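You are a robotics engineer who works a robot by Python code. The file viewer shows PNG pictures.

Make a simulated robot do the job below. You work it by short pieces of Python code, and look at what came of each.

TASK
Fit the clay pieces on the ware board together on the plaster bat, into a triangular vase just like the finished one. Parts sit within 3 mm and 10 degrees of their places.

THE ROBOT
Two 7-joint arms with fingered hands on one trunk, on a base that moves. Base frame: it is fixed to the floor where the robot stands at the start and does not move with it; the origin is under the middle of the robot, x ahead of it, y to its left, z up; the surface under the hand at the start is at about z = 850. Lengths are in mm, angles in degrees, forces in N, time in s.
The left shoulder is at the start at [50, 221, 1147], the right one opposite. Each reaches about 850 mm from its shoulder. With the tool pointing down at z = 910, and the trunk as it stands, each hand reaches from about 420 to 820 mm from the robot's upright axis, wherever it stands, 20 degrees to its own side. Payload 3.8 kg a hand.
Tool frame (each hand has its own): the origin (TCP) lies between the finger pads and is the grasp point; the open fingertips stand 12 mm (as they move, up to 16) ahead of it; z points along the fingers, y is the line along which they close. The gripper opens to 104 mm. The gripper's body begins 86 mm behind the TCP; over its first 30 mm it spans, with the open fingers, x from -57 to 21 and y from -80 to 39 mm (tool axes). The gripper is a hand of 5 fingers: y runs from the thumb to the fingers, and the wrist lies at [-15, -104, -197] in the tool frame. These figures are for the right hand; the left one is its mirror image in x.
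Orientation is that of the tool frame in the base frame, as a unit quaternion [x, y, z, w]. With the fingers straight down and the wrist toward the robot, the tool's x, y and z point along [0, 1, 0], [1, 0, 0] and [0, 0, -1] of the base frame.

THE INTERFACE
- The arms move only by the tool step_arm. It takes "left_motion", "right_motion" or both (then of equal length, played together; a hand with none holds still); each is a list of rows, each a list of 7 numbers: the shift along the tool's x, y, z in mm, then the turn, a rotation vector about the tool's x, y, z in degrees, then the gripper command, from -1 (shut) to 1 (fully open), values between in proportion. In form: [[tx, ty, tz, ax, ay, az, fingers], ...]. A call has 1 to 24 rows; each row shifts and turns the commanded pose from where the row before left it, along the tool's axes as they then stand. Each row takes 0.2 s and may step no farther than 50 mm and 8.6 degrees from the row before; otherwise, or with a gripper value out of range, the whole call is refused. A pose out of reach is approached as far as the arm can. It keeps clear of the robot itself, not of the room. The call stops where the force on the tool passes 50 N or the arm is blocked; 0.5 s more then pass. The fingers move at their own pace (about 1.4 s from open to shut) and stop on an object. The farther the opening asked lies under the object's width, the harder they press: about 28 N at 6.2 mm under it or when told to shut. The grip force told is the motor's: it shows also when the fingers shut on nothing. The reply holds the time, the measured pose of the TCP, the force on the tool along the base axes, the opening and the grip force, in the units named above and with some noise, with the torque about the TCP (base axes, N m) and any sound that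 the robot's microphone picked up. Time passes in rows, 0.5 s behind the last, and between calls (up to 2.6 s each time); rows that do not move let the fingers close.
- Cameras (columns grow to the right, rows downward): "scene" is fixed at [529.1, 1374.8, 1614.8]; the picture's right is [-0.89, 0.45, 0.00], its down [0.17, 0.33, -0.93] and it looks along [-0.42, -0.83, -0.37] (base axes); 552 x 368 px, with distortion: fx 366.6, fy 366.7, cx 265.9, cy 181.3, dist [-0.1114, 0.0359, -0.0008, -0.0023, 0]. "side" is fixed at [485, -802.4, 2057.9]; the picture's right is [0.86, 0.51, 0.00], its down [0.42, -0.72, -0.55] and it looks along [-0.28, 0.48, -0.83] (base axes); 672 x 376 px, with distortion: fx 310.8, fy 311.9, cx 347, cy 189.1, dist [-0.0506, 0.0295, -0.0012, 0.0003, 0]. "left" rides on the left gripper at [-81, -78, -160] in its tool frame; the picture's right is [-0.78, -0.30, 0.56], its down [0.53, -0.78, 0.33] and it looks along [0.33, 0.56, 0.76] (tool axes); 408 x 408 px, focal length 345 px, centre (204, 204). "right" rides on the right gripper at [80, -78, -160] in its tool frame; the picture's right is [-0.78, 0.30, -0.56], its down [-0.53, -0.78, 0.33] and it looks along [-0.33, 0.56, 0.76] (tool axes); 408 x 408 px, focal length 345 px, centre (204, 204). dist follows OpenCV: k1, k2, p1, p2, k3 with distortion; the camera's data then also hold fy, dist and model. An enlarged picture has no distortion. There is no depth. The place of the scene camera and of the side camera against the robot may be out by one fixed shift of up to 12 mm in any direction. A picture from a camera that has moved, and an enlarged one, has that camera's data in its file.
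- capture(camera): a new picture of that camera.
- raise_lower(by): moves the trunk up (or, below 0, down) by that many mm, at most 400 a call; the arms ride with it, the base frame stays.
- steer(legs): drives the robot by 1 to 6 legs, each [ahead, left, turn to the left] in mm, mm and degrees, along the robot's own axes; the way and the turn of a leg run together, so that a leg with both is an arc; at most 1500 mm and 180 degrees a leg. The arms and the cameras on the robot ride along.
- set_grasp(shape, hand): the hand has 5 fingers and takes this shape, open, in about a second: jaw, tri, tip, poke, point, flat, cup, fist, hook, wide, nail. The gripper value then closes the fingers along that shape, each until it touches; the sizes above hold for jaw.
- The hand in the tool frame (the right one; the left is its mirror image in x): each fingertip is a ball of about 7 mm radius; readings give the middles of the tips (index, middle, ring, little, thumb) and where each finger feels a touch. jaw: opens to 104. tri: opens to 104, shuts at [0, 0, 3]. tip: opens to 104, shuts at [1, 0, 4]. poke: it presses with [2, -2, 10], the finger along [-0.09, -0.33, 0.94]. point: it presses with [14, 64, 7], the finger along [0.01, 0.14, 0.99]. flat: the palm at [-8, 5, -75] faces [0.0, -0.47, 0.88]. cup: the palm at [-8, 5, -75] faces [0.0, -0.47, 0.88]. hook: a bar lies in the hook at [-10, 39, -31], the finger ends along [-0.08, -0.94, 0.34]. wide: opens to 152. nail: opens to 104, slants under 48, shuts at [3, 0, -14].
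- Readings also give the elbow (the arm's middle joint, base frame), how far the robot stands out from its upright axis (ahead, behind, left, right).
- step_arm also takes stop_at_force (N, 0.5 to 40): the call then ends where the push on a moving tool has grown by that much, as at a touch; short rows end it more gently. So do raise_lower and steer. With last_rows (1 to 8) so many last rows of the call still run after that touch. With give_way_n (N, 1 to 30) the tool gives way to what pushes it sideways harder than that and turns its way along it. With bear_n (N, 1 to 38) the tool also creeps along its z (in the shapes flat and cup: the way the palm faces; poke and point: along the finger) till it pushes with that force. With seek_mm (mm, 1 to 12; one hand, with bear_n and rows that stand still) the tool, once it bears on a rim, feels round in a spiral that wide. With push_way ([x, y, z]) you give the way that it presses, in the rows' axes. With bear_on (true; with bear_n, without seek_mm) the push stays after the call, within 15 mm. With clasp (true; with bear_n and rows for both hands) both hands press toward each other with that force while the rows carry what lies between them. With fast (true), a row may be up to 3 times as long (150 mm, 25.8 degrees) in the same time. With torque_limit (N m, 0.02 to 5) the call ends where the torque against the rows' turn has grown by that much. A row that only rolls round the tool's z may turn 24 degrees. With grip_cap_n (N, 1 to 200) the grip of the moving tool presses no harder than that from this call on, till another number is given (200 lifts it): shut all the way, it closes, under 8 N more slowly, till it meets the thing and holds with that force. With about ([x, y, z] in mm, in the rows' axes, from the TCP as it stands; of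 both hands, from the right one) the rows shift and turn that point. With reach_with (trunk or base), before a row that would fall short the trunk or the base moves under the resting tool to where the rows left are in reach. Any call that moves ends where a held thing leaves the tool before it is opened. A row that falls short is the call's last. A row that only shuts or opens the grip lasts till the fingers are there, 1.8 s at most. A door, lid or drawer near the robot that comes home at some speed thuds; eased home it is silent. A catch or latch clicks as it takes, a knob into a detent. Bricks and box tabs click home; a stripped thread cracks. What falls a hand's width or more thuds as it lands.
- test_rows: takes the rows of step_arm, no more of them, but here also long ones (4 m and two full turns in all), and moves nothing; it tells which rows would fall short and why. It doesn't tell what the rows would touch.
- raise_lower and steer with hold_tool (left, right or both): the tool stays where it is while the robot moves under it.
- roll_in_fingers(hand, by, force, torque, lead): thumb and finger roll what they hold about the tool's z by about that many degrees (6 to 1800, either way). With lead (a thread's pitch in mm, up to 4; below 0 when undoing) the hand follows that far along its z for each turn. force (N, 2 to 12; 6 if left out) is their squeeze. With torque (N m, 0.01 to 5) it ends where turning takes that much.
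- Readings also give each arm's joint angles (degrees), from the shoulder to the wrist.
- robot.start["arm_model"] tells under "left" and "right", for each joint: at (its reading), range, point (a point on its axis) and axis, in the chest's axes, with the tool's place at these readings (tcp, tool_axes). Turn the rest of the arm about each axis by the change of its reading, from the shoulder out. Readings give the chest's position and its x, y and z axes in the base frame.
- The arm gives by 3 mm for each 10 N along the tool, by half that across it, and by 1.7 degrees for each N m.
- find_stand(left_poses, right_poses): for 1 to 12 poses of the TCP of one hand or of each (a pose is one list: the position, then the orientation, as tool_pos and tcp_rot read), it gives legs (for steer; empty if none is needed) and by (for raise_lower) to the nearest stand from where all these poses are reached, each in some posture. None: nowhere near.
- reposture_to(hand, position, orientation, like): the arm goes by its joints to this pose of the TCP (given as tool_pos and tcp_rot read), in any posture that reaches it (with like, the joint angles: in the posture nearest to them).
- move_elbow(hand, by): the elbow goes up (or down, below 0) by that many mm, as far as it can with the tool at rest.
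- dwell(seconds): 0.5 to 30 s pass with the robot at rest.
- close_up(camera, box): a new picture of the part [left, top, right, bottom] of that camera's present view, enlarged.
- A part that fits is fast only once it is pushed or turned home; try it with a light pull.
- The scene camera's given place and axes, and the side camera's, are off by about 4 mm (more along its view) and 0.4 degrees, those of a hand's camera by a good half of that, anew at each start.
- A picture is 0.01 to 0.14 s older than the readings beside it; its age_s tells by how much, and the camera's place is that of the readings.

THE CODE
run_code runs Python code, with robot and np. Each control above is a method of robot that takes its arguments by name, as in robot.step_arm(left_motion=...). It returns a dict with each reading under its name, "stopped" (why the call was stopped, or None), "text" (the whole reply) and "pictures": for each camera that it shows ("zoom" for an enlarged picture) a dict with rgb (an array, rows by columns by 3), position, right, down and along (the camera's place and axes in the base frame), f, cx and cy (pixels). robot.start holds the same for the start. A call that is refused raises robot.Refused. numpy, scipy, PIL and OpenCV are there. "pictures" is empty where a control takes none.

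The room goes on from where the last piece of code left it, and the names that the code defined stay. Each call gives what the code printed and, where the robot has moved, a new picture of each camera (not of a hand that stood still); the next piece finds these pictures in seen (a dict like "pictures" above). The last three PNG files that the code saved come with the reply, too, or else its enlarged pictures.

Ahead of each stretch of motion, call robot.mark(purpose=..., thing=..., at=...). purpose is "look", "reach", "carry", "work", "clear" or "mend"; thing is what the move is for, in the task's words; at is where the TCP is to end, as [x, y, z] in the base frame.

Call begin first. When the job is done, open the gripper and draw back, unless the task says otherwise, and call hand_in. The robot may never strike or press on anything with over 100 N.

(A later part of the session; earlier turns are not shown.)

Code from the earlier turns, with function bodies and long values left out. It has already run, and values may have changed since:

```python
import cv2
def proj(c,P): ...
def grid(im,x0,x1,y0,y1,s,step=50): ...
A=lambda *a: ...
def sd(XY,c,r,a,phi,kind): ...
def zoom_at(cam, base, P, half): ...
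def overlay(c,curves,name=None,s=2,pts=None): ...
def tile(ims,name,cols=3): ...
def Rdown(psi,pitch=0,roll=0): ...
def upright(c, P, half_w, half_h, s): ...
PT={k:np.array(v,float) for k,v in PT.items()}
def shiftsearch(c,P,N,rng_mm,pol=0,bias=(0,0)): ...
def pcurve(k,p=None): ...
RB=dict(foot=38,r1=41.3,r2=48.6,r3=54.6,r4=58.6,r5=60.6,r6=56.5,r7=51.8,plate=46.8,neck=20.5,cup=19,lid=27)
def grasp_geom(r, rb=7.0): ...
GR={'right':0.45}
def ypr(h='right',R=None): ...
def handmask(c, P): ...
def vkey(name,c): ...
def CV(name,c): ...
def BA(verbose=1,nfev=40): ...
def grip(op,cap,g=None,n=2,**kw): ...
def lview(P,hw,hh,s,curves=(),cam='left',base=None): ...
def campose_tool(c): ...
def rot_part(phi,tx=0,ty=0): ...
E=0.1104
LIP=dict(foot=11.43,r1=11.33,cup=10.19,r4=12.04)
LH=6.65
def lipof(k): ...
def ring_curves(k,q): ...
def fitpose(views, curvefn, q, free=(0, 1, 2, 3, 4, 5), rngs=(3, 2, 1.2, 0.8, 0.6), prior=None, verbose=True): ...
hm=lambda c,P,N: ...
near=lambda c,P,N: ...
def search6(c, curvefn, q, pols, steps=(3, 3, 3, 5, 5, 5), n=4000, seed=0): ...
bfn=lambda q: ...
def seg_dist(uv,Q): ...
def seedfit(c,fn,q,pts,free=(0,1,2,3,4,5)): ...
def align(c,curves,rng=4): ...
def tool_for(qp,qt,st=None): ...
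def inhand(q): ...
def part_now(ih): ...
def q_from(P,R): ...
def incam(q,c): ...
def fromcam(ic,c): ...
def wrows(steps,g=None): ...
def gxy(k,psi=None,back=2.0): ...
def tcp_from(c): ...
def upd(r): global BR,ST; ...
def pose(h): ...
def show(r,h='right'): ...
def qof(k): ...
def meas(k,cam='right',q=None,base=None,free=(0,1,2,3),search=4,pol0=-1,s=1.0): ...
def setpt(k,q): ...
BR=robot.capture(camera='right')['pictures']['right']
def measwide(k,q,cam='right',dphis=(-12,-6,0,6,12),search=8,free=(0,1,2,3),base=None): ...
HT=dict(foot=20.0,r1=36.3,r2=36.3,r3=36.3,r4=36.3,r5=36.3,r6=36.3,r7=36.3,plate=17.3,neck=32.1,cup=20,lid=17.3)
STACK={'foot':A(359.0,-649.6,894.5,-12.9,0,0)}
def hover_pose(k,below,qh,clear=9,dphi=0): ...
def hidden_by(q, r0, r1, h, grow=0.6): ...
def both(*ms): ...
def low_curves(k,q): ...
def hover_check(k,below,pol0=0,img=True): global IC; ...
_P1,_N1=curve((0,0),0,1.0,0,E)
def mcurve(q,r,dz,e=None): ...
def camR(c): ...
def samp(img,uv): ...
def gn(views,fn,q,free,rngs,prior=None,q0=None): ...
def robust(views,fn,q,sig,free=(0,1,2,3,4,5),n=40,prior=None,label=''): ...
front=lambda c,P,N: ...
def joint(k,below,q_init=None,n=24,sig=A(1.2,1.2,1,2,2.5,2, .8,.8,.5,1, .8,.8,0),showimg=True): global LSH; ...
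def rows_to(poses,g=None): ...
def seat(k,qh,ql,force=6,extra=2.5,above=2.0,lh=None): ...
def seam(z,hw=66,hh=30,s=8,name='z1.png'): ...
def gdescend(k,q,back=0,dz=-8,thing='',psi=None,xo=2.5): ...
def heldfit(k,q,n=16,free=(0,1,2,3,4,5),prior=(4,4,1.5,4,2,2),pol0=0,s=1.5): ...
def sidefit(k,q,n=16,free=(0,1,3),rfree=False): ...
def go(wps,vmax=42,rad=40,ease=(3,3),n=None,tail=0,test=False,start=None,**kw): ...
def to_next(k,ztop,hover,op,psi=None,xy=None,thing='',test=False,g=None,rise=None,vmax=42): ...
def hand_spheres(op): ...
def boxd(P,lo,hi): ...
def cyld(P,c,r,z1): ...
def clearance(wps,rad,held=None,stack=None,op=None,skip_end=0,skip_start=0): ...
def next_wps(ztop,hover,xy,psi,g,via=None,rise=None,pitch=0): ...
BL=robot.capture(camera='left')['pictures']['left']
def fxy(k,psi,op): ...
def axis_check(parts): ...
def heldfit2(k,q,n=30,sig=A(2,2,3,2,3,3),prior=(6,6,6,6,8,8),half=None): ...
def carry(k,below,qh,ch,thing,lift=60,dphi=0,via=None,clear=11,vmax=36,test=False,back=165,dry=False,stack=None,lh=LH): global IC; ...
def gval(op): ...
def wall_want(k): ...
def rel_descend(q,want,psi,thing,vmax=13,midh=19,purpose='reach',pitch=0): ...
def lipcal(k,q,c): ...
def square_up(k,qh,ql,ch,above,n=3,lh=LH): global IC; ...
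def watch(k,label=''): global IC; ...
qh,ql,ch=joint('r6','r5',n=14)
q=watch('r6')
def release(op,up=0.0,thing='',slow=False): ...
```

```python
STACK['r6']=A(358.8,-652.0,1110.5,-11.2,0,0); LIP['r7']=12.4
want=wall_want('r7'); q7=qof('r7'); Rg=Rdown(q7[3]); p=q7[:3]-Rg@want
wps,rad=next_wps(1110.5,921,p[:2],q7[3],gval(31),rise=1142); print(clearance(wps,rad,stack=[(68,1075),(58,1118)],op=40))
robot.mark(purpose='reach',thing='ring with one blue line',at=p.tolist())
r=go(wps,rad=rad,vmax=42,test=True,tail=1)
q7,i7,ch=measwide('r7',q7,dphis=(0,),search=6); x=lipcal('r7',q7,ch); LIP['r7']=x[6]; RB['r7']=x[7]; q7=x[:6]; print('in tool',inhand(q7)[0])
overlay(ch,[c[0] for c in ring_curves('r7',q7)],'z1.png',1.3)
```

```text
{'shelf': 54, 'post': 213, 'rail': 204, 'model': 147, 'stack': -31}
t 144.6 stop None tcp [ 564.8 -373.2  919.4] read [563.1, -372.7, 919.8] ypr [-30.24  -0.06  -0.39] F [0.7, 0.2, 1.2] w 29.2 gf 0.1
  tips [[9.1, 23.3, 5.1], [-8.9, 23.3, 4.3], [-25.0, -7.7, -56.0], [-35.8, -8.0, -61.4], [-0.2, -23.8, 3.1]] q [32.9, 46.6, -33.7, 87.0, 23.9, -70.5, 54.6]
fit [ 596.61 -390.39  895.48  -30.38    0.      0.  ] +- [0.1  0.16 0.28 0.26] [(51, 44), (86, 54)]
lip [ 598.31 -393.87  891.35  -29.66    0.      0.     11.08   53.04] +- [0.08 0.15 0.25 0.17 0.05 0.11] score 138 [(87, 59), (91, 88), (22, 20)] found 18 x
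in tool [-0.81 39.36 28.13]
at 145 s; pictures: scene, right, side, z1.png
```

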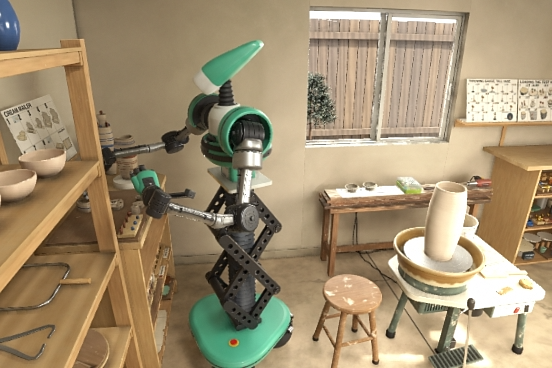

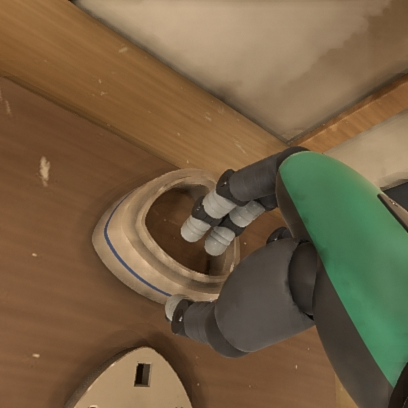

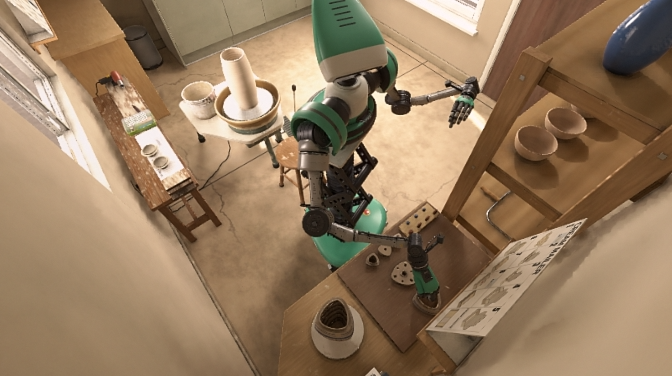

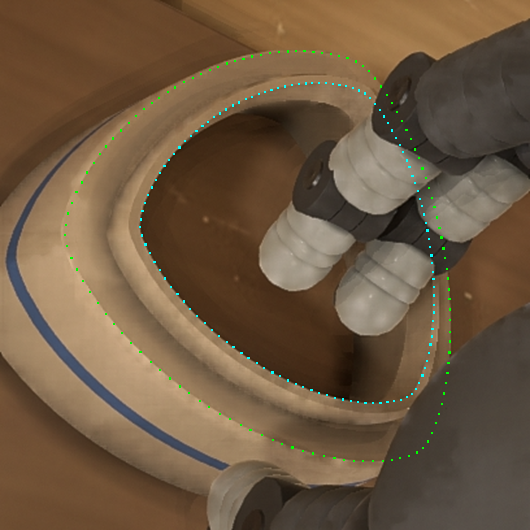

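```python
fn=lambda x:[mcurve(x[:6],x[8],0),mcurve(x[:6],x[8]-x[6],LH),mcurve(x[:6],x[7],-HT['r7'])]
x=robust([(ch,[(0,0,hm),(1,1,hm),(2,0,front)],0.12)],fn,np.r_[596.5,-390.4,895.3,-29.7,0,0,11,51.6,45.9],A(.5,.5,.3,.5,0,0,.6,.4,.4),free=(0,1,2,3,6,7,8),n=12,prior=(9,9,1,9,1,1,9,.3,.3),label='r7')
PT['r7'][4]=x[8]; LIP['r7']=x[6]; RB['r7']=x[7]; q7=x[:6]; setpt('r7',q7); print(inhand(q7)[0])
tile([overlay(ch,[c[0] for c in fn(x)],s=1.3),lview([359,-651,1000],110,135,2)],'z1.png')
```

```text
r7 [ 597.16 -391.34  894.92  -29.68    0.      0.     10.85   51.72   45.72] +- [0.18 0.4  0.58 0.17 0.07 0.21 0.15] score 133 [(87, 49), (91, 88), (21, 20)] found 18 x
[ 0.77 37.1  24.55]
at 145 s; pictures: z1.png
```

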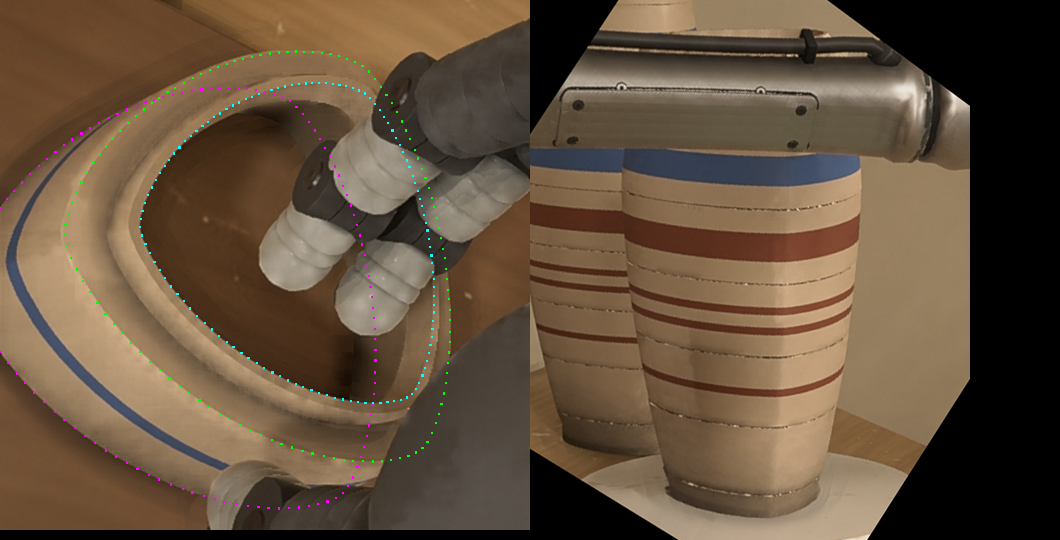

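```python
r=rel_descend(q7,(0.3,37,-8.5),q7[3],'ring with one blue line')
r=grip(0,13,n=2)
q7h,ch=heldfit('r7',q7,n=8); IC=incam(q7h,ch)
assert r['right_finger_force']>9
robot.mark(purpose='carry',thing='ring with one blue line onto the stack',at=[322,-644,1137])
pt,Rt=pose('right')
r=go([(pt+A(0,0,24),Rt,GR['right'])],vmax=10,ease=(2,2),tail=1)
q7h,ch=heldfit2('r7',fromcam(IC,CV('right',BR)),n=20,sig=A(2,2,2,3,3,3))
```

```text
t 145.8 stop None tcp [ 565.6 -374.4  887. ] read [563.4, -374.0, 887.9] ypr [-30.38  -0.14  -0.08] F [0.0, -0.2, 0.3] w 29.2 gf 0.1
  tips [[9.1, 23.3, 5.1], [-8.9, 23.3, 4.3], [-25.0, -7.7, -56.0], [-35.8, -8.0, -61.4], [-0.2, -23.8, 3.1]] q [31.2, 44.7, -34.4, 83.2, 21.9, -66.0, 55.3]
t 147.5 stop None tcp [ 563.7 -373.2  885.8] read [563.0, -373.6, 887.7] ypr [-30.4    0.1   -0.05] F [0.02, -0.04, -0.08] w 2.0 gf 12.9
  tips [[8.2, 4.5, 4.2], [-8.0, 6.1, 3.2], [-24.2, -6.8, -59.0], [-35.9, -7.8, -65.8], [-1.6, -11.7, 3.2]] q [31.2, 44.7, -34.4, 83.1, 22.0, -66.1, 55.3]
  > right_touch: [[9.5, 1.8, -3.5], [-10.6, 2.4, 3.1], -, -, [0.0, -6.8, 3.5]]
r7 [ 596.8  -388.28  895.59  -23.23   -0.22   -1.3 ] +- [0.08 0.12 0.21 0.22 0.17 0.16] score 108 [(75, 36), (14, 14), (78, 73)] found 5 x
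in tool [ 3.75 36.18 -9.81]
t 148.8 stop None tcp [ 562.6 -373.3  910.5] read [563.8, -372.9, 911.7] ypr [-30.38   0.05  -0.15] F [-0.2, -0.2, -1.2] w 1.5 gf 13.3
  tips [[8.6, 5.0, 3.4], [-8.0, 6.1, 3.2], [-24.8, -3.6, -65.9], [-37.3, -5.7, -70.1], [-1.6, -11.7, 3.2]] q [32.1, 45.9, -33.3, 86.0, 23.4, -69.2, 54.6]
  > right_touch: [[8.7, 1.3, -2.4], [-10.2, 3.0, 2.4], -, -, [-1.1, -7.3, 3.6]]
r7 [ 595.5  -389.17  920.74  -24.25   -0.2    -2.12] +- [0.08 0.11 0.2  0.2  0.15 0.14] score 121 [(70, 42), (21, 20), (77, 75)] found 25 x
in tool [  2.93  36.41 -10.24]
at 149 s; pictures: scene, right, side, z1.png
```

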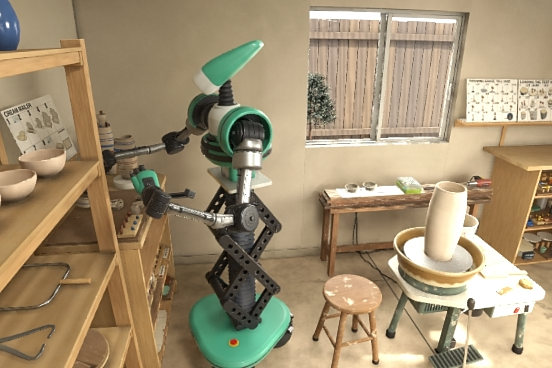

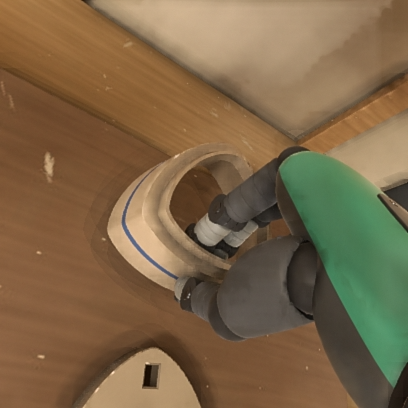

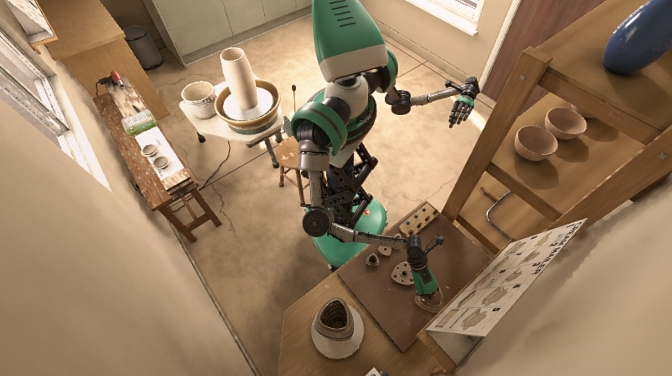

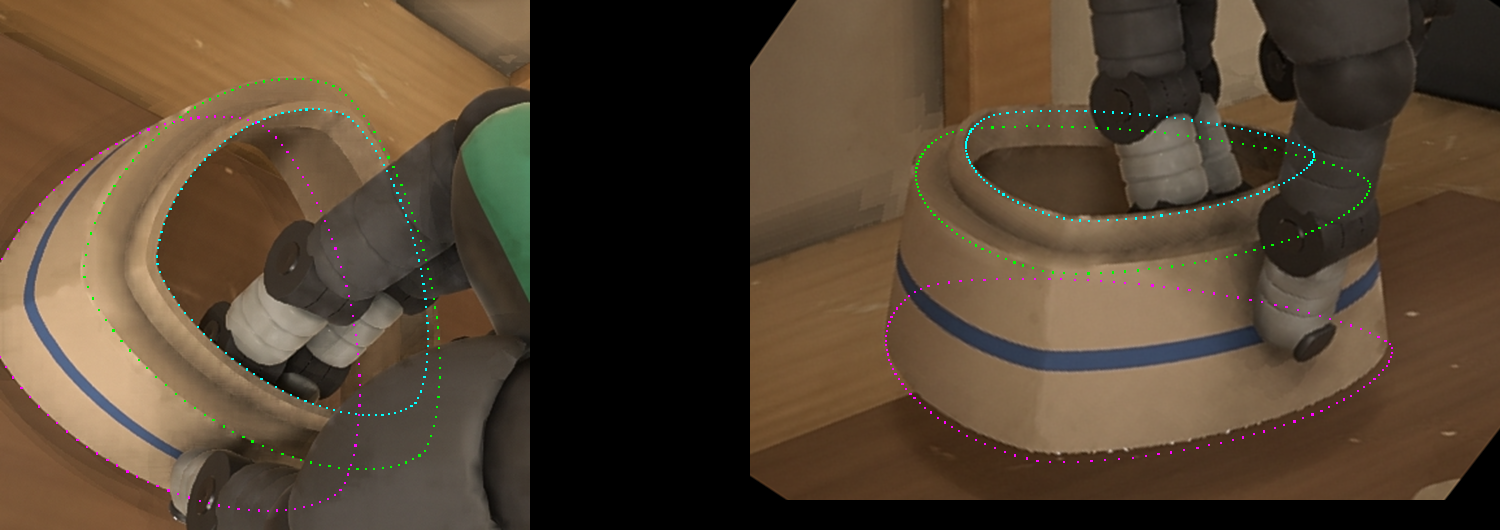

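```python
via=[(A(490,-405,1030),Rdown(-24),GR['right'])]
r=carry('r7','r6',q7h,ch,'ring with one blue line onto the stack',lift=22,via=via,vmax=33,test=True,stack=[(68,1075),(58,1118)],clear=12,back=150)
assert r['stopped'] is None
q=watch('r7')
qh,ql,ch=joint('r7','r6',q); print('in tool',inhand(qh)[0])
```

```text
clearance {'shelf': 49, 'post': 215, 'rail': 205, 'model': 123, 'stack': 9} ypr [-17.33   1.98  -1.05]
Traceback (most recent call last):
  File "code107", line 3, in <module>
    r=carry('r7','r6',q7h,ch,'ring with one blue line onto the stack',lift=22,via=via,vmax=33,test=True,stack=[(68,1075),(58,1118)],clear=12,back=150)
  File "code93", line 12, in carry
    assert min(cl.values())>=10,cl
           ^^^^^^^^^^^^^^^^^^^^
AssertionError: {'shelf': 49, 'post': 215, 'rail': 205, 'model': 123, 'stack': 9}
at 149 s; pictures: none, as the robot has not moved
```

```python
r=carry('r7','r6',q7h,ch,'ring with one blue line onto the stack',lift=22,via=via,vmax=33,test=True,stack=[(68,1075),(58,1117)],clear=12.5,back=150)
assert r['stopped'] is None
q=watch('r7')
qh,ql,ch=joint('r7','r6',q); print('in tool',inhand(qh)[0])
```

```text
clearance {'shelf': 49, 'post': 215, 'rail': 205, 'model': 123, 'stack': 10} ypr [-17.33   1.98  -1.05]
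t 152.9 stop None tcp [ 327.  -646.4 1154.6] read [325.4, -647.5, 1155.4] ypr [-17.15   1.92  -0.53] F [-0.21, -0.15, -1.93] w 1.2 gf 12.9
  tips [[9.1, 5.1, 5.4], [-9.6, 7.3, 3.3], [-24.8, -3.6, -65.9], [-37.3, -5.7, -70.1], [0.3, -11.8, 3.3]] q [48.1, 121.0, -56.9, 94.3, 113.3, -48.0, -6.0]
  > right_touch: [[8.5, 2.6, -4.2], [-9.2, 1.8, 2.7], -, -, [0.1, -5.5, 3.0]]
 [ 362.96 -654.43 1164.13  -11.08    0.06   -1.43] +- [0.12 0.11 0.24 0.23 0.2  0.15] score 110 [(72, 44), (15, 15), (69, 68)] found 16 x
joint [ 362.99 -654.47 1163.97  -10.95    0.19   -1.22  359.06 -652.21 1110.07  -10.3    -0.71   -1.01   35.56] +- [0.09 0.07 0.17 0.19 0.09 0.09 0.08 0.1  0.18 0.23 0.19 0.21 0.1 ] score 395 [(73, 39), (30, 29), (59, 46), (25, 17), (68, 68), (70, 67), (61, 56), (68, 68), (65, 65), (98, 93)] found 34 x
held [ 363.   -654.48 1163.94  -10.94    0.21   -1.21] low [ 359.07 -652.22 1110.02  -10.32] leftshift [-0.7  -1.05] H 35.55 rel [ 3.93 -2.26 53.92]
in tool [  2.86  36.47 -10.56]
at 153 s; pictures: scene, right, side, z1.png
```

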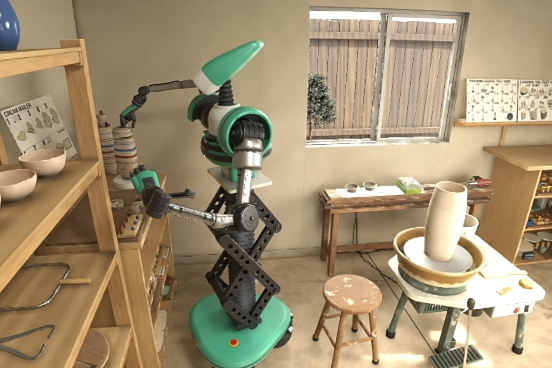

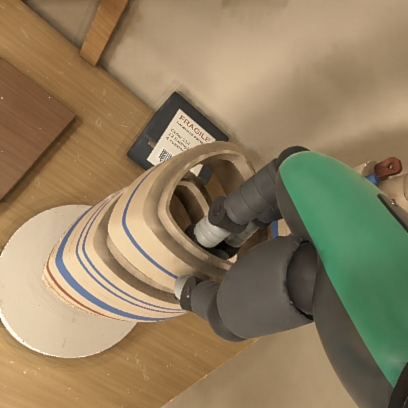

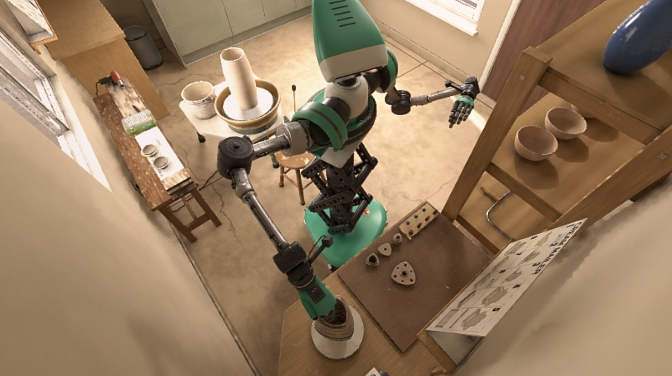

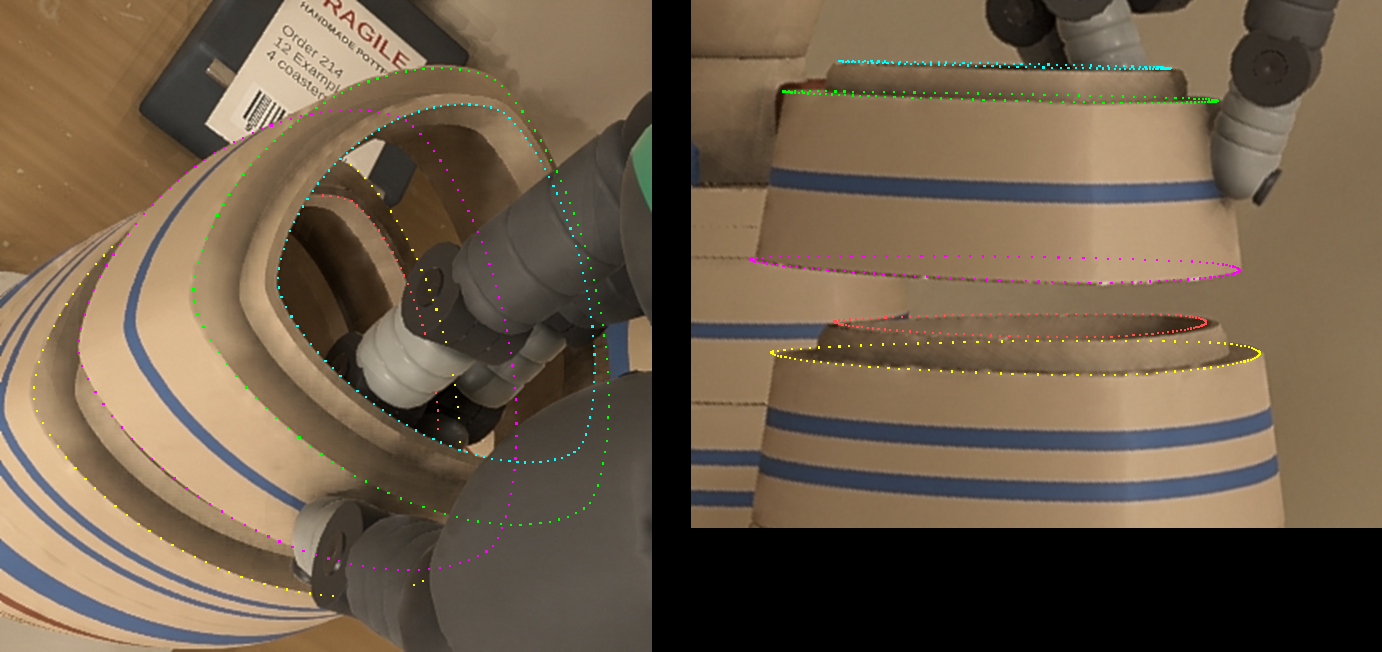

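```python
def bottom_err(k,qh,ql):
    b=qh[:3]-rot_part(*qh[3:6])[:,2]*HT[k]; e=b[:2]-ql[:2]; print('bottom error',e,'yaw',round(qh[3]-ql[3],2),'tilt',qh[4:6]); return np.linalg.norm(e),abs(qh[3]-ql[3]),np.linalg.norm(qh[4:6])
STACK['r6']=ql
r=square_up('r7',qh,ql,ch,3.0,n=3)
qh,ql,ch=joint('r7','r6',n=12); e=bottom_err('r7',qh,ql)
if e[0]<2.2 and e[1]<3 and e[2]<3:
    IC=incam(qh,ch); STACK['r6']=ql
    r=seat('r7',qh,ql,force=4,extra=3,above=2.0); seam(1120,hw=72,hh=42,s=6)
```

```text
t 153.8 stop None tcp [ 320.7 -645.5 1146.2] read [321.7, -644.8, 1147.9] ypr [-16.55   2.73  -1.2 ] F [0.2, -0.1, -2.5] w 1.2 gf 13.2
  tips [[9.1, 5.1, 5.4], [-9.6, 7.3, 3.3], [-24.8, -3.6, -65.9], [-37.3, -5.7, -70.1], [0.3, -11.8, 3.3]] q [48.1, 121.6, -58.0, 95.4, 112.9, -47.5, -6.3]
  > right_touch: [[9.4, 3.0, -3.9], [-10.0, 1.9, 3.2], -, -, [-0.3, -6.6, 3.4]]
joint [ 356.93 -653.2  1155.    -10.45   -0.46   -0.38  358.19 -652.7  1109.08  -10.38   -2.19   -1.34   35.92] +- [0.08 0.07 0.17 0.18 0.09 0.09 0.11 0.13 0.18 0.32 0.21 0.23 0.09] score 387 [(79, 42), (30, 30), (53, 28), (29, 19), (73, 71), (69, 67), (58, 54), (68, 63), (15, 12), (101, 91)] found 15 x
held [ 356.9  -653.15 1155.07  -10.38   -0.39   -0.41] low [ 358.18 -653.19 1108.8   -10.04] leftshift [-2.39 -1.55] H 35.83 rel [-1.28  0.04 46.28]
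bottom error [-1.03 -0.2 ] yaw -0.34 tilt [-0.39 -0.41]
t 156.1 stop stopped in row 7 (right hand): the force on the tool changed by as much as was asked; the commanded pose now lies on the row's line, as far along as the tool got tcp [ 322.2 -646.1 1138.6] read [321.8, -644.6, 1137.2] ypr [-16.     3.31  -1.21] F [0.6, -0.1, 1.2] w 1.1 gf 13.4
  tips [[9.1, 5.1, 5.4], [-9.8, 7.0, 3.5], [-24.8, -3.6, -65.9], [-37.3, -5.7, -70.1], [0.3, -11.8, 3.3]] q [48.0, 120.4, -58.8, 94.8, 112.8, -47.1, -7.0]
  > right_touch: [[9.2, 3.0, -3.2], [-10.0, 2.4, 3.3], -, -, [0.7, -5.8, 2.8]]
  > stopped in row 7 (right hand): the force on the tool changed by as much as was asked; the commanded pose now lies on the row's line, as far along as the tool got
part by rigid grip [ 358.54 -653.37 1147.11   -9.83   -0.23    0.14] above seat 2.61
at 156 s; pictures: scene, right, side, z1.png
```

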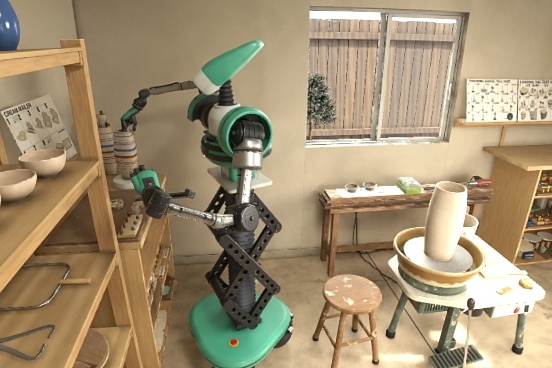

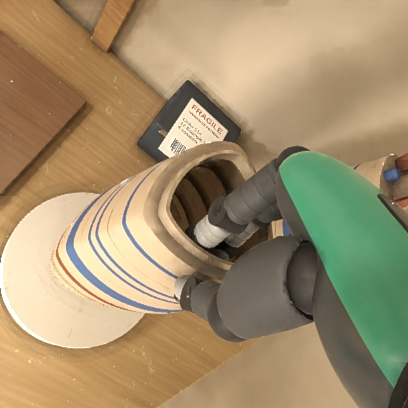

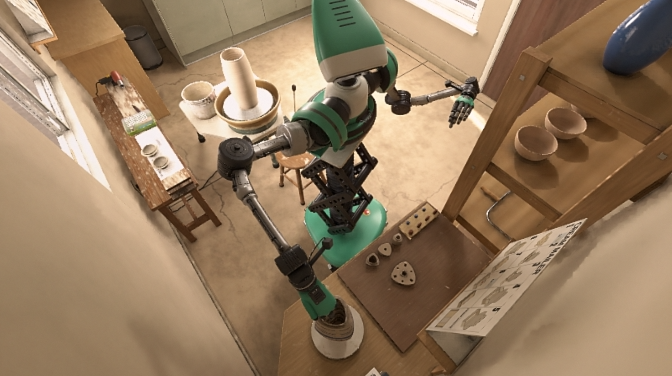

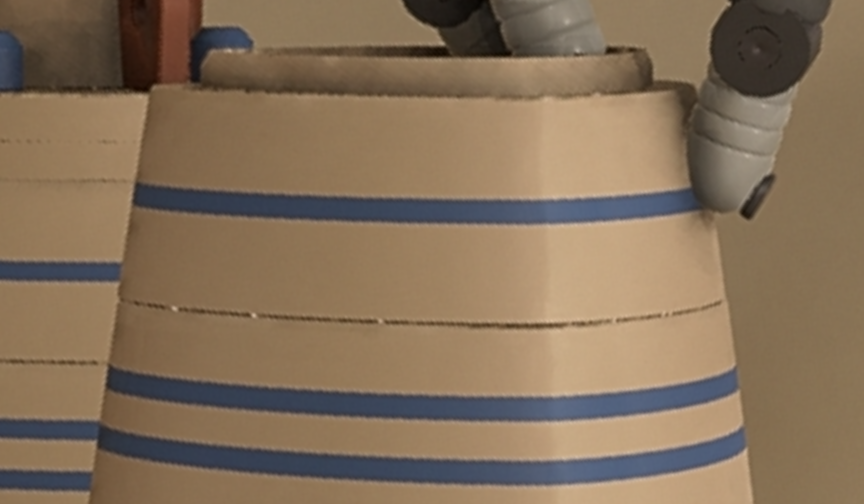

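```python
STACK['r7']=A(358.7,-652.5,1146.0,-10.3,0,0); RB['plate']=45.9
r=release(30,0,'ring with one blue line')
qp=qof('plate'); Rg=Rdown(qp[3]); w,o=grasp_geom(PT['plate'][4]); want=A(-0.6,-o-2,-4); p=qp[:3]-Rg@want; print(w,o,p)
wps,rad=next_wps(1146,907,p[:2],qp[3],1.0,rise=1178); wps[1]=(wps[1][0],wps[1][1],gval(45))
print(clearance(wps[1:],rad[1:],stack=[(68,1075),(58,1117),(53,1130)],op=60))
robot.mark(purpose='reach',thing='shoulder plate',at=p.tolist())
r=go(wps,rad=rad,vmax=42,test=True,tail=1)
qp,ch=heldfit('plate',qp,free=(0,1,2,3),n=8)
```

```text
t 157.8 stop None tcp [ 322.3 -646.2 1138.2] read [321.9, -644.7, 1136.7] ypr [-16.     3.22  -1.2 ] F [0.15, -0.08, 0.34] w 30.5 gf 0.1
  tips [[9.2, 22.0, 3.9], [-9.6, 22.2, 3.6], [-25.0, -6.2, -56.0], [-36.0, -8.0, -63.0], [-0.1, -23.5, 2.2]] q [48.0, 120.5, -59.0, 94.8, 112.8, -46.9, -7.0]
89.9111552936638 3.9526644746337034 [ 479.97 -347.9   873.53]
{'shelf': 128, 'post': 232, 'rail': 233, 'model': 134, 'stack': -7}
t 161.2 stop None tcp [ 480.4 -345.   904.9] read [480.7, -344.9, 906.2] ypr [-13.69   0.41   0.03] F [0.4, -0.2, -0.3] w 95.8 gf 0.1
  tips [[8.4, 57.3, 2.8], [-8.9, 59.0, 3.9], [-25.0, -6.2, -56.0], [-35.4, -8.2, -62.1], [0.1, -59.0, 0.9]] q [18.2, 63.7, -34.0, 107.0, 32.5, -58.8, 53.5]
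plate [ 474.99 -348.42  877.32  -13.89    0.      0.  ] +- [0.07 0.08 0.2  0.19] score 86 [(83, 80), (32, 27)] found 8 x
in tool [-4.58 -4.22 27.61]
at 161 s; pictures: scene, right, side, z1.png
```

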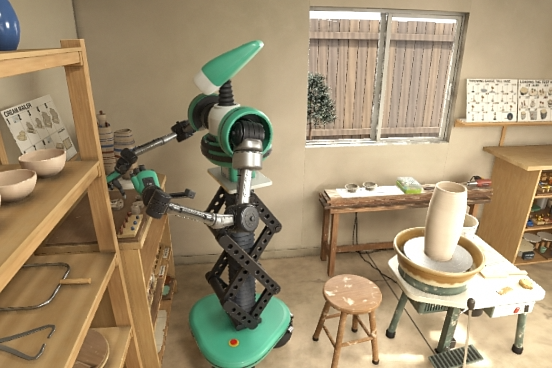

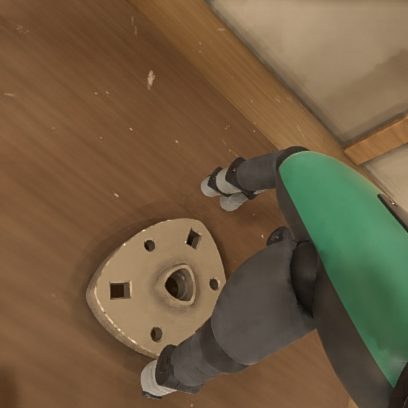

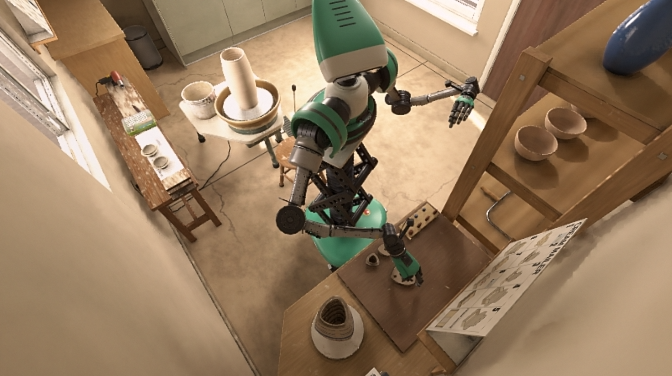

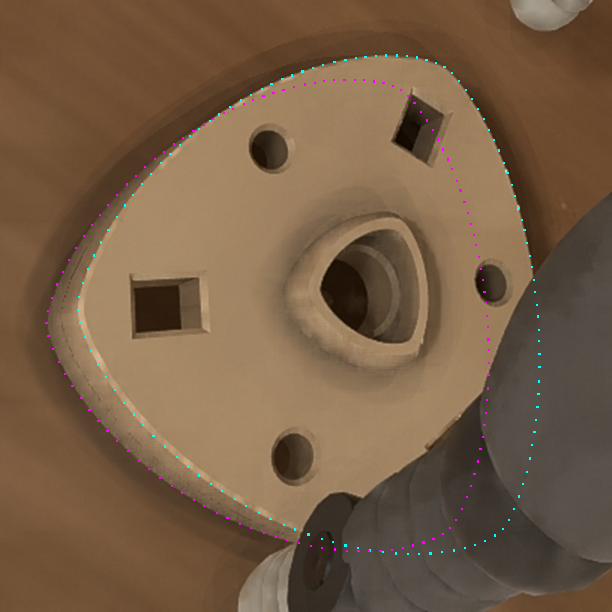

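```python
def ortho_part(c,q,h,s,dz=0):
    U,V=np.meshgrid(h-(np.arange(int(2*h*s))+.5)/s,h-(np.arange(int(2*h*s))+.5)/s,indexing='ij')
    P=np.stack([U,V,np.full_like(U,dz)],-1)@rot_part(*q[3:6]).T+q[:3]; uv=proj(c,P).astype(np.float32)-0.5
    return grid(cv2.remap(c['rgb'],uv[...,0],uv[...,1],cv2.INTER_CUBIC),-h,h,-h,h,s,10)
zp=CV('right',zoom_at('right',BR,mcurve(qp,40,0)[0],3)); QPL=qp.copy()
ortho_part(zp,qp,50,10).save('z1.png')
```

```text
at 163 s; pictures: z1.png
```

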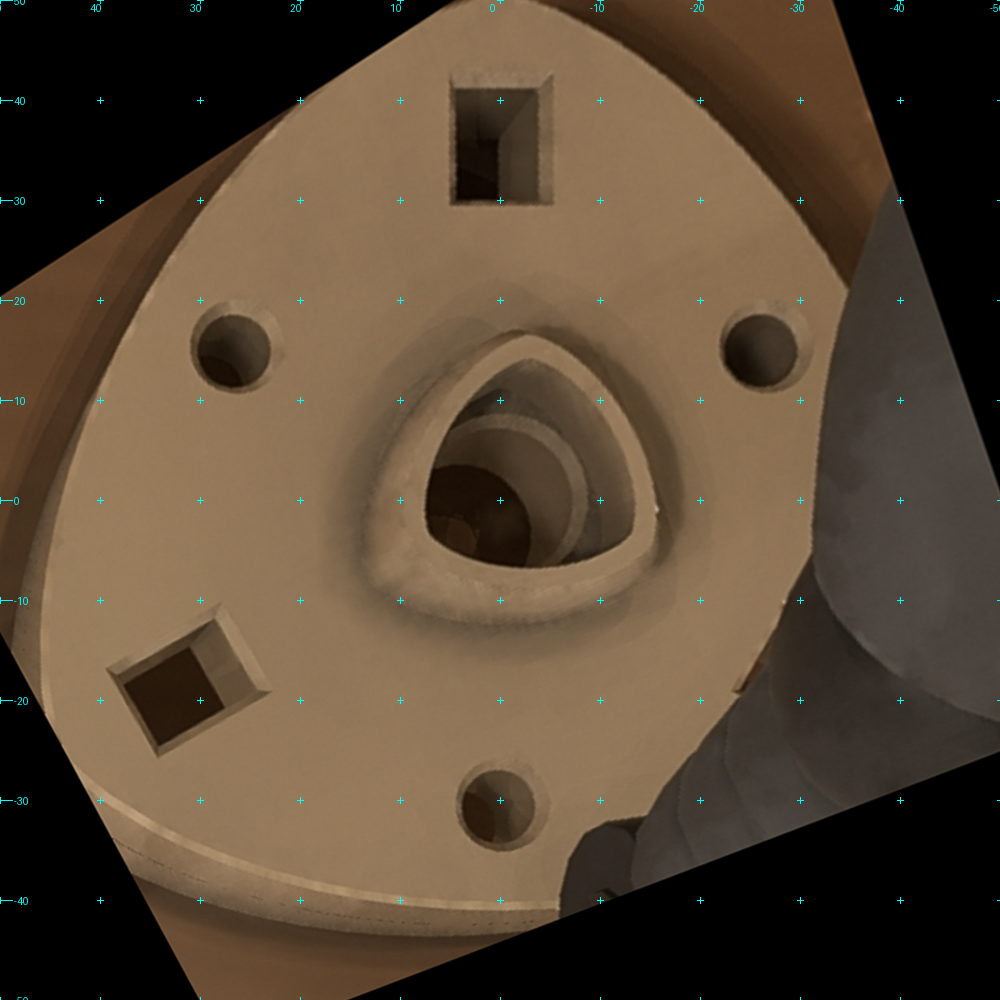

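```python
r=rel_descend(qp,(-0.3,-4.4,-4.0),qp[3],'shoulder plate',midh=17)
r=grip(62,13,n=2)
qph,ch=heldfit('plate',qp,n=8); IC=incam(qph,ch)
if r['right_finger_force']>9:
    robot.mark(purpose='carry',thing='shoulder plate onto the stack',at=[362,-653,1160])
    pt,Rt=pose('right')
    r=go([(pt+A(0,0,14),Rt,GR['right'])],vmax=7,ease=(2,2),tail=2)
    qph,ch=heldfit2('plate',fromcam(IC,CV('right',BR)),n=16,sig=A(2,2,2,2,2,2))
```

```text
t 164.9 stop None tcp [ 477.8 -349.3  873.9] read [479.0, -349.8, 874.2] ypr [-14.13  -0.25  -0.  ] F [0.1, 0.2, -0.3] w 95.9 gf 0.1
  tips [[8.4, 57.3, 2.8], [-8.9, 59.0, 3.9], [-25.0, -6.2, -56.0], [-35.4, -8.2, -62.1], [0.1, -59.7, 1.3]] q [16.6, 62.2, -36.3, 103.5, 28.5, -54.5, 55.5]
t 166.2 stop None tcp [ 477.8 -349.3  873.7] read [479.1, -349.8, 873.9] ypr [-14.13  -0.28  -0.01] F [-0.25, 0.05, -0.04] w 81.5 gf 13.0
  tips [[8.8, 49.8, 2.0], [-9.0, 49.4, 4.5], [-25.3, -6.9, -58.6], [-35.6, -7.3, -65.3], [-0.6, -48.7, 3.2]] q [16.6, 62.2, -36.3, 103.5, 28.5, -54.5, 55.5]
  > right_touch: [[6.9, 45.7, 2.6], [-6.8, 43.6, 4.2], -, -, [0.4, -44.0, 0.1]]
plate [ 475.36 -347.28  877.51  -13.55   -0.18   -0.13] +- [0.11 0.1  0.3  0.21 0.27 0.33] score 77 [(67, 64), (33, 29)] found 10 x
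in tool [ 1.4  -2.8  -3.83]
t 167.5 stop None tcp [ 478.  -350.4  888.9] read [478.4, -349.7, 889.1] ypr [-14.24  -0.17  -0.1 ] F [0.33, 0.2, -1.22] w 82.0 gf 12.8
  tips [[9.1, 50.3, 4.4], [-9.4, 48.2, 4.4], [-24.8, -4.8, -65.3], [-37.3, -6.3, -69.4], [0.3, -48.7, 2.9]] q [17.0, 63.5, -35.4, 105.4, 30.0, -56.1, 55.4]
  > right_touch: [[7.9, 46.2, 3.8], [-6.6, 43.8, 3.6], -, -, [0.6, -44.0, 0.2]]
plate [ 475.38 -347.57  894.57  -14.47    0.19    2.5 ] +- [0.12 0.11 0.35 0.22 0.3  0.34] score 73 [(65, 60), (29, 27)] found 20 x
in tool [ 2.1  -3.22 -5.71]
at 168 s; pictures: scene, right, side, z1.png
```

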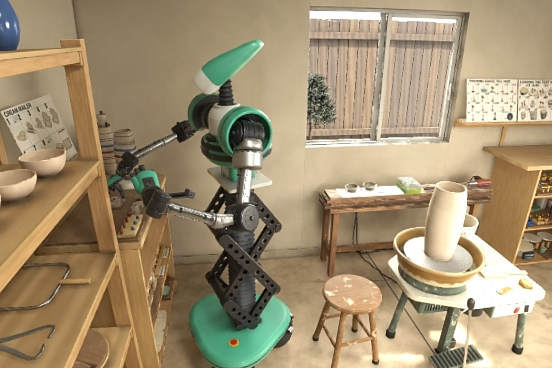

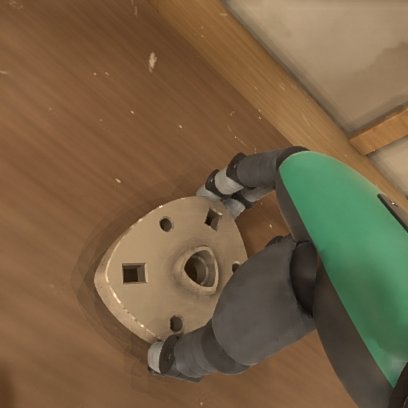

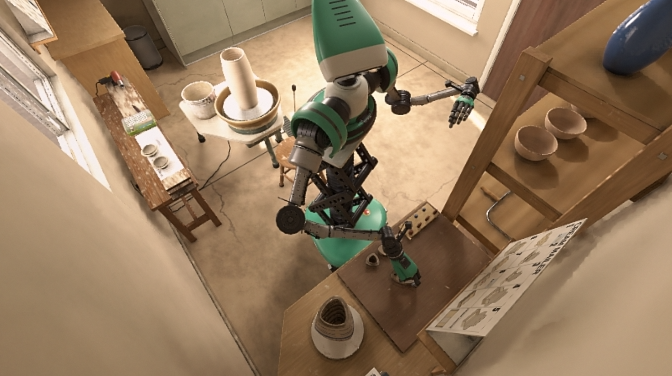

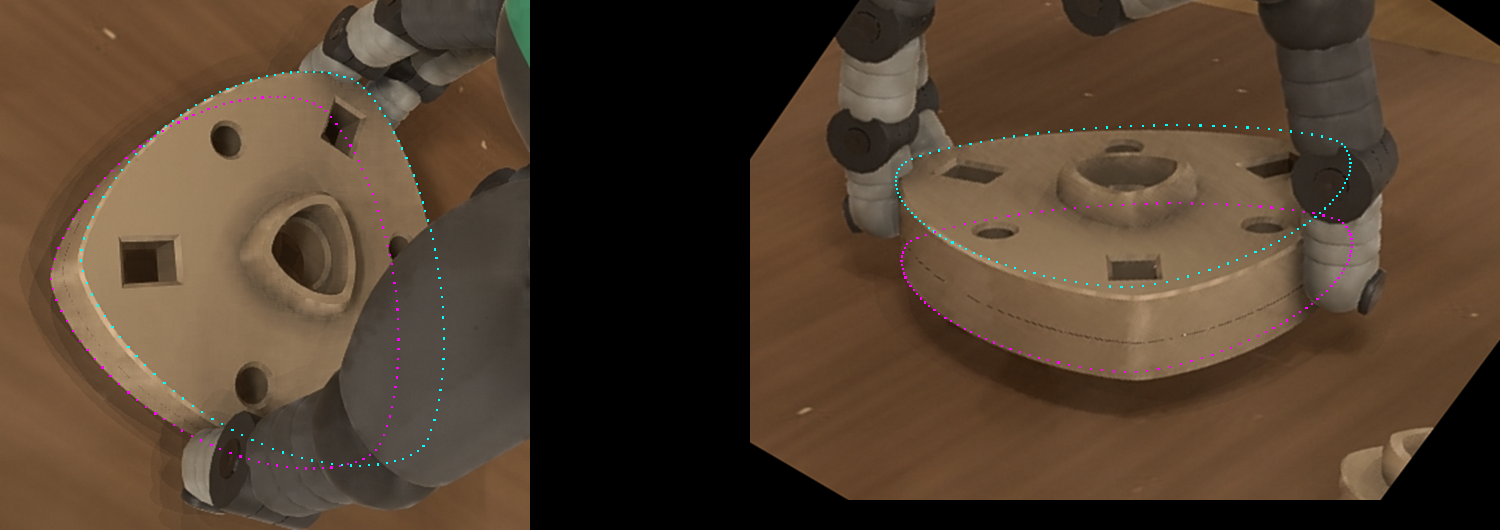

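```python
def rect_pts(a,b,n=7):
    t=(np.arange(n)+0.5)/n*1.6-0.8; P=[];N=[]
    for s in(1,-1):
        P+=[np.c_[np.full(n,s*a),t*b],np.c_[t*a,np.full(n,s*b)]]; N+=[np.tile([s,0],(n,1)),np.tile([0,s],(n,1))]
    return np.vstack(P),np.vstack(N).astype(float)
def circ_pts(r,n=20):
    t=np.linspace(0,2*np.pi,n,endpoint=False); N=np.c_[np.cos(t),np.sin(t)]; return r*N,N
def rz2(a): c,s=np.cos(np.radians(a)),np.sin(np.radians(a)); return np.array([[c,-s],[s,c]])
def plate_feats(d=(36.1,6.7,5.15,30.5,4.65,10.2,LH),which=('rect','round','lip')):
    P=[];N=[]
    for a in(0,120,240):
        if 'rect' in which: p,n=rect_pts(d[1],d[2]); P.append(np.c_[(p+[d[0],0])@rz2(a).T,np.zeros(len(p))]); N.append(n@rz2(a).T)
        if 'round' in which: p,n=circ_pts(d[4]); P.append(np.c_[(p+[d[3],0])@rz2(a+60).T,np.zeros(len(p))]); N.append(n@rz2(a+60).T)
    if 'lip' in which: P.append(_P1[::3]*d[5]+[0,0,d[6]]); N.append(_N1[::3,:2])
    N=np.vstack(N); return np.vstack(P),np.c_[N,np.zeros(len(N))]
def xf(q,F): R=rot_part(*q[3:6]); return F[0]@R.T+q[:3],F[1]@R.T
fn=lambda x:[mcurve(x[:6],PT['plate'][4],0),xf(x[:6],plate_feats(x[6:13]))]
x,sc,inl,sdv=gn([(zp,[(0,-1,hm),(1,0,hm)],0.1)],fn,np.r_[QPL,36.1,6.7,5.15,30.5,4.65,10.3,LH],(0,1,2,3,6,7,8,9,10,11,12),(.4,.35,.3,.3)); print(x,inl); PD=x[6:13]
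PF=plate_feats(PD)
_rc=ring_curves
def ring_curves(k,q):
    if k=='plate': return [mcurve(q,PT[k][4],0),xf(q,PF)]
    return _rc(k,q)
def platefit(q,n=16,sig=A(1.5,1.5,1.5,2,2,2),free=(0,1,2,3,4,5),bottom=True,label='plate'):
    fn0=lambda q: ring_curves('plate',q)+[mcurve(q,RB['plate'],-HT['plate'])]
    ch=CV('right',zoom_at('right',BR,fn0(q)[0][0],6))
    q=robust([(ch,[(0,0,hm),(1,0,hm)]+([(2,0,front)] if bottom else []),0.12)],fn0,q,sig,n=n,free=free,prior=(6,6,6,6,6,6),label=label); return q,ch
qph,ch=platefit(fromcam(IC,CV('right',BR))); print(inhand(qph)[0])
overlay(ch,[c[0] for c in ring_curves('plate',qph)],'z1.png',1.6)
```

```text
[ 474.71 -348.08  878.44  -13.83    0.      0.     35.89    6.6     5.12   30.38    4.66   10.06    6.07] [(66, 45), (144, 118)]
plate [ 475.28 -347.68  894.    -14.3    -0.53    0.29] +- [0.06 0.08 0.17 0.13 0.21 0.21] score 158 [(65, 41), (139, 116), (30, 28)] found 22 x
[ 1.96 -3.29 -5.14]
at 168 s; pictures: z1.png
```

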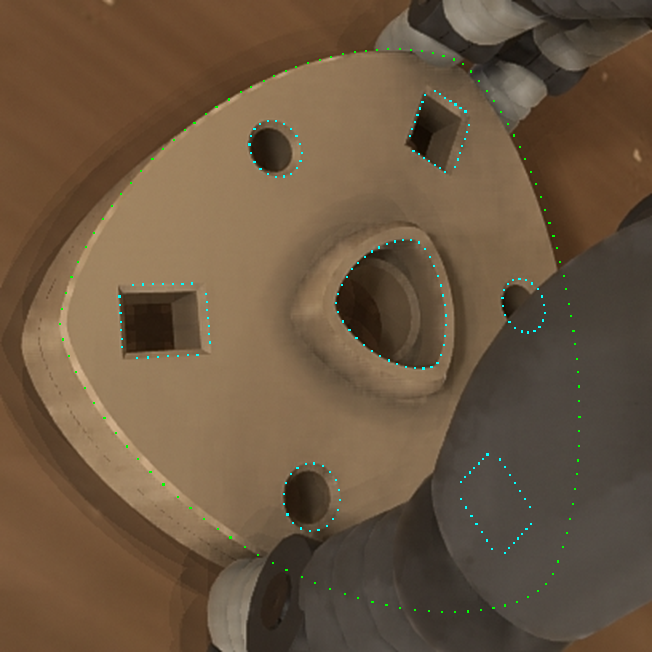

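```python
HT['plate']=17.8
def low_curves(k,q): return ring_curves(k,q)
def joint(k,below,q_init=None,n=24,sig=A(1.2,1.2,1,2,2.5,2, .8,.8,.5,1, .8,.8,0),showimg=True,hw=72,hh=55,zoomlow=True):
    q=fromcam(IC,CV('right',BR)) if q_init is None else q_init; s=STACK[below].copy()
    haslip=k not in('lid','plate'); lowplate=below=='plate'
    hc=lambda q,h: [ring_curves(k,q)[0],ring_curves(k,q)[-1],mcurve(q,RB[k],-h)]
    ch=CV('right',zoom_at('right',BR,np.vstack([hc(q,HT[k])[0][0],low_curves(below,s)[0][0]]),6))
    zl=CV('left',zoom_at('left',BL,[s[0],s[1],s[2]+15],max(PT[k][4],PT[below][4])+20))
    anyside=lambda c,P,N: handmask(c,P)&((N*((c['position']-P)/np.linalg.norm(c['position']-P,axis=1,keepdims=True))).sum(1)>-0.1)
    P,N=low_curves(below,s)[0]; m=near(zl,P,N); d=shiftsearch(zl,P[m],N[m],5,0)*np.linalg.norm(s[:3]-zl['position'])/zl['f']
    Rl=camR(zl)
    def fn(x):
        cv=hc(x[:6],x[12])+low_curves(below,np.r_[x[6:10],0,0])[:2]; sh=x[10]*Rl[0]+x[11]*Rl[1]
        return cv+[(P+sh,N) for P,N in cv]
    x=np.r_[q,s[:4],d,HT[k]]; x0=x.copy(); inner=PT[k][4]-lipof(k)
    def hidf(q):
        h0=hidden_by(q,RB[k],PT[k][4],HT[k])
        def m(c,P,N):
            R=rot_part(*q[3:6]); a=(P-q[:3])@R; o=(c['position']-q[:3])@R; thru=np.ones(len(P),bool)
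            if not haslip or inner<14: return h0(c,P,N)
            for z,r in ((-HT[k]+7,RB[k]-12.5),(-HT[k],RB[k]-8.5),(LH,inner-1)):
                t=(z-a[:,2])/(o[2]-a[:,2]); X=a+(o-a)*t[:,None]; thru&=sd(X[:,:2],A(0,0),r,E*r,0,'cos')<0
            return h0(c,P,N)|(thru&handmask(c,P))
        return m
    def cached(m):
        st={}
        def f(c,P,N):
            key=(id(c),len(P),round(float(P[0,2])/3))
            if key not in st: st[key]=m(c,P,N)
            return st[key]
        return f
    pr=(3,3,3,4,4,4, 2,2,1.5,0.7, 3,3,0.3)
    for rep in range(2):
        hid=cached(hidf(x[:6]))
        views=[(ch,[(0,0,hm),(2,0,front),(3,0,hid),(4,0,hid),(1,1 if haslip else 0,hm)],0.12),(zl,[(5,0,near),(7,0,front),(8,0,near)]+([] if lowplate else [(9,0,both(near,hid))])+([(6,0,hm)] if haslip else []),0.25)]
        x=robust(views,fn,x,sig,free=range(13),n=n,prior=pr,label='joint') if rep==0 else gn(views,fn,x,range(13),(.8,.6),pr,x0)[0]
    cv=fn(x)
    if showimg: tile([overlay(ch,[c[0] for c in cv[:3]]+[c[0][hid(ch,*c)] for c in cv[3:5]],s=1.6),overlay(upright(zl,[s[0],s[1],s[2]+15],hw,hh,346/hw),[c[0] for c in cv[5:]],s=1)],'z1.png')
    print('held',x[:6],'low',x[6:10],'leftshift',x[10:12],'H',x[12].round(2),'rel',x[:3]-x[6:9])
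    return x[:6],np.r_[x[6:10],0,0],ch
TOWER=[(68,1075),(58,1117),(52,1153)]
r=carry('plate','r7',qph,ch,'shoulder plate onto the stack',lift=40,vmax=30,test=True,stack=TOWER,clear=13,back=140)
assert r['stopped'] is None
q,_=platefit(fromcam(IC,CV('right',BR)),n=10)
qh,ql,ch=joint('plate','r7',q); print('in tool',inhand(qh)[0])
```

```text
clearance {'shelf': 103, 'post': 234, 'rail': 235, 'model': 100, 'stack': 26} ypr [-10.25  -0.32   0.48]
t 172.2 stop None tcp [ 364.5 -655.3 1175.4] read [363.6, -655.3, 1176.4] ypr [-9.77 -0.6   0.81] F [0.24, -0.14, -1.52] w 79.2 gf 12.8
  tips [[9.1, 50.3, 4.4], [-8.3, 48.0, 3.1], [-24.9, -3.5, -65.4], [-37.3, -6.3, -69.4], [0.3, -48.7, 2.9]] q [46.3, 113.1, -49.2, 83.7, 117.1, -53.7, -16.7]
  > right_touch: [[7.8, 46.1, 3.2], [-6.7, 43.7, 3.8], -, -, [0.6, -44.3, 0.7]]
plate [ 362.07 -653.15 1180.    -10.19   -0.25    0.53] +- [0.09 0.1  0.22 0.12 0.26 0.23] score 104 [(61, 25), (144, 81), (29, 19)] found 13 x
joint [ 361.9  -652.89 1180.57  -10.15   -0.69    0.47  359.23 -652.37 1147.3    -9.81    0.39   -0.18   17.45] +- [0.08 0.09 0.2  0.1  0.16 0.11 0.11 0.11 0.26 0.35 0.27 0.29 0.12] score 323 [(62, 14), (29, 19), (35, 28), (0, 0), (144, 117), (62, 58), (56, 56), (69, 68), (54, 45)] found 34 x
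held [ 361.91 -652.88 1180.59  -10.13   -0.68    0.44] low [ 359.24 -652.36 1147.31   -9.76] leftshift [0.1 0. ] H 17.48 rel [ 2.67 -0.52 33.28]
in tool [ 2.05 -2.96 -5.18]
at 172 s; pictures: scene, right, side, z1.png
```

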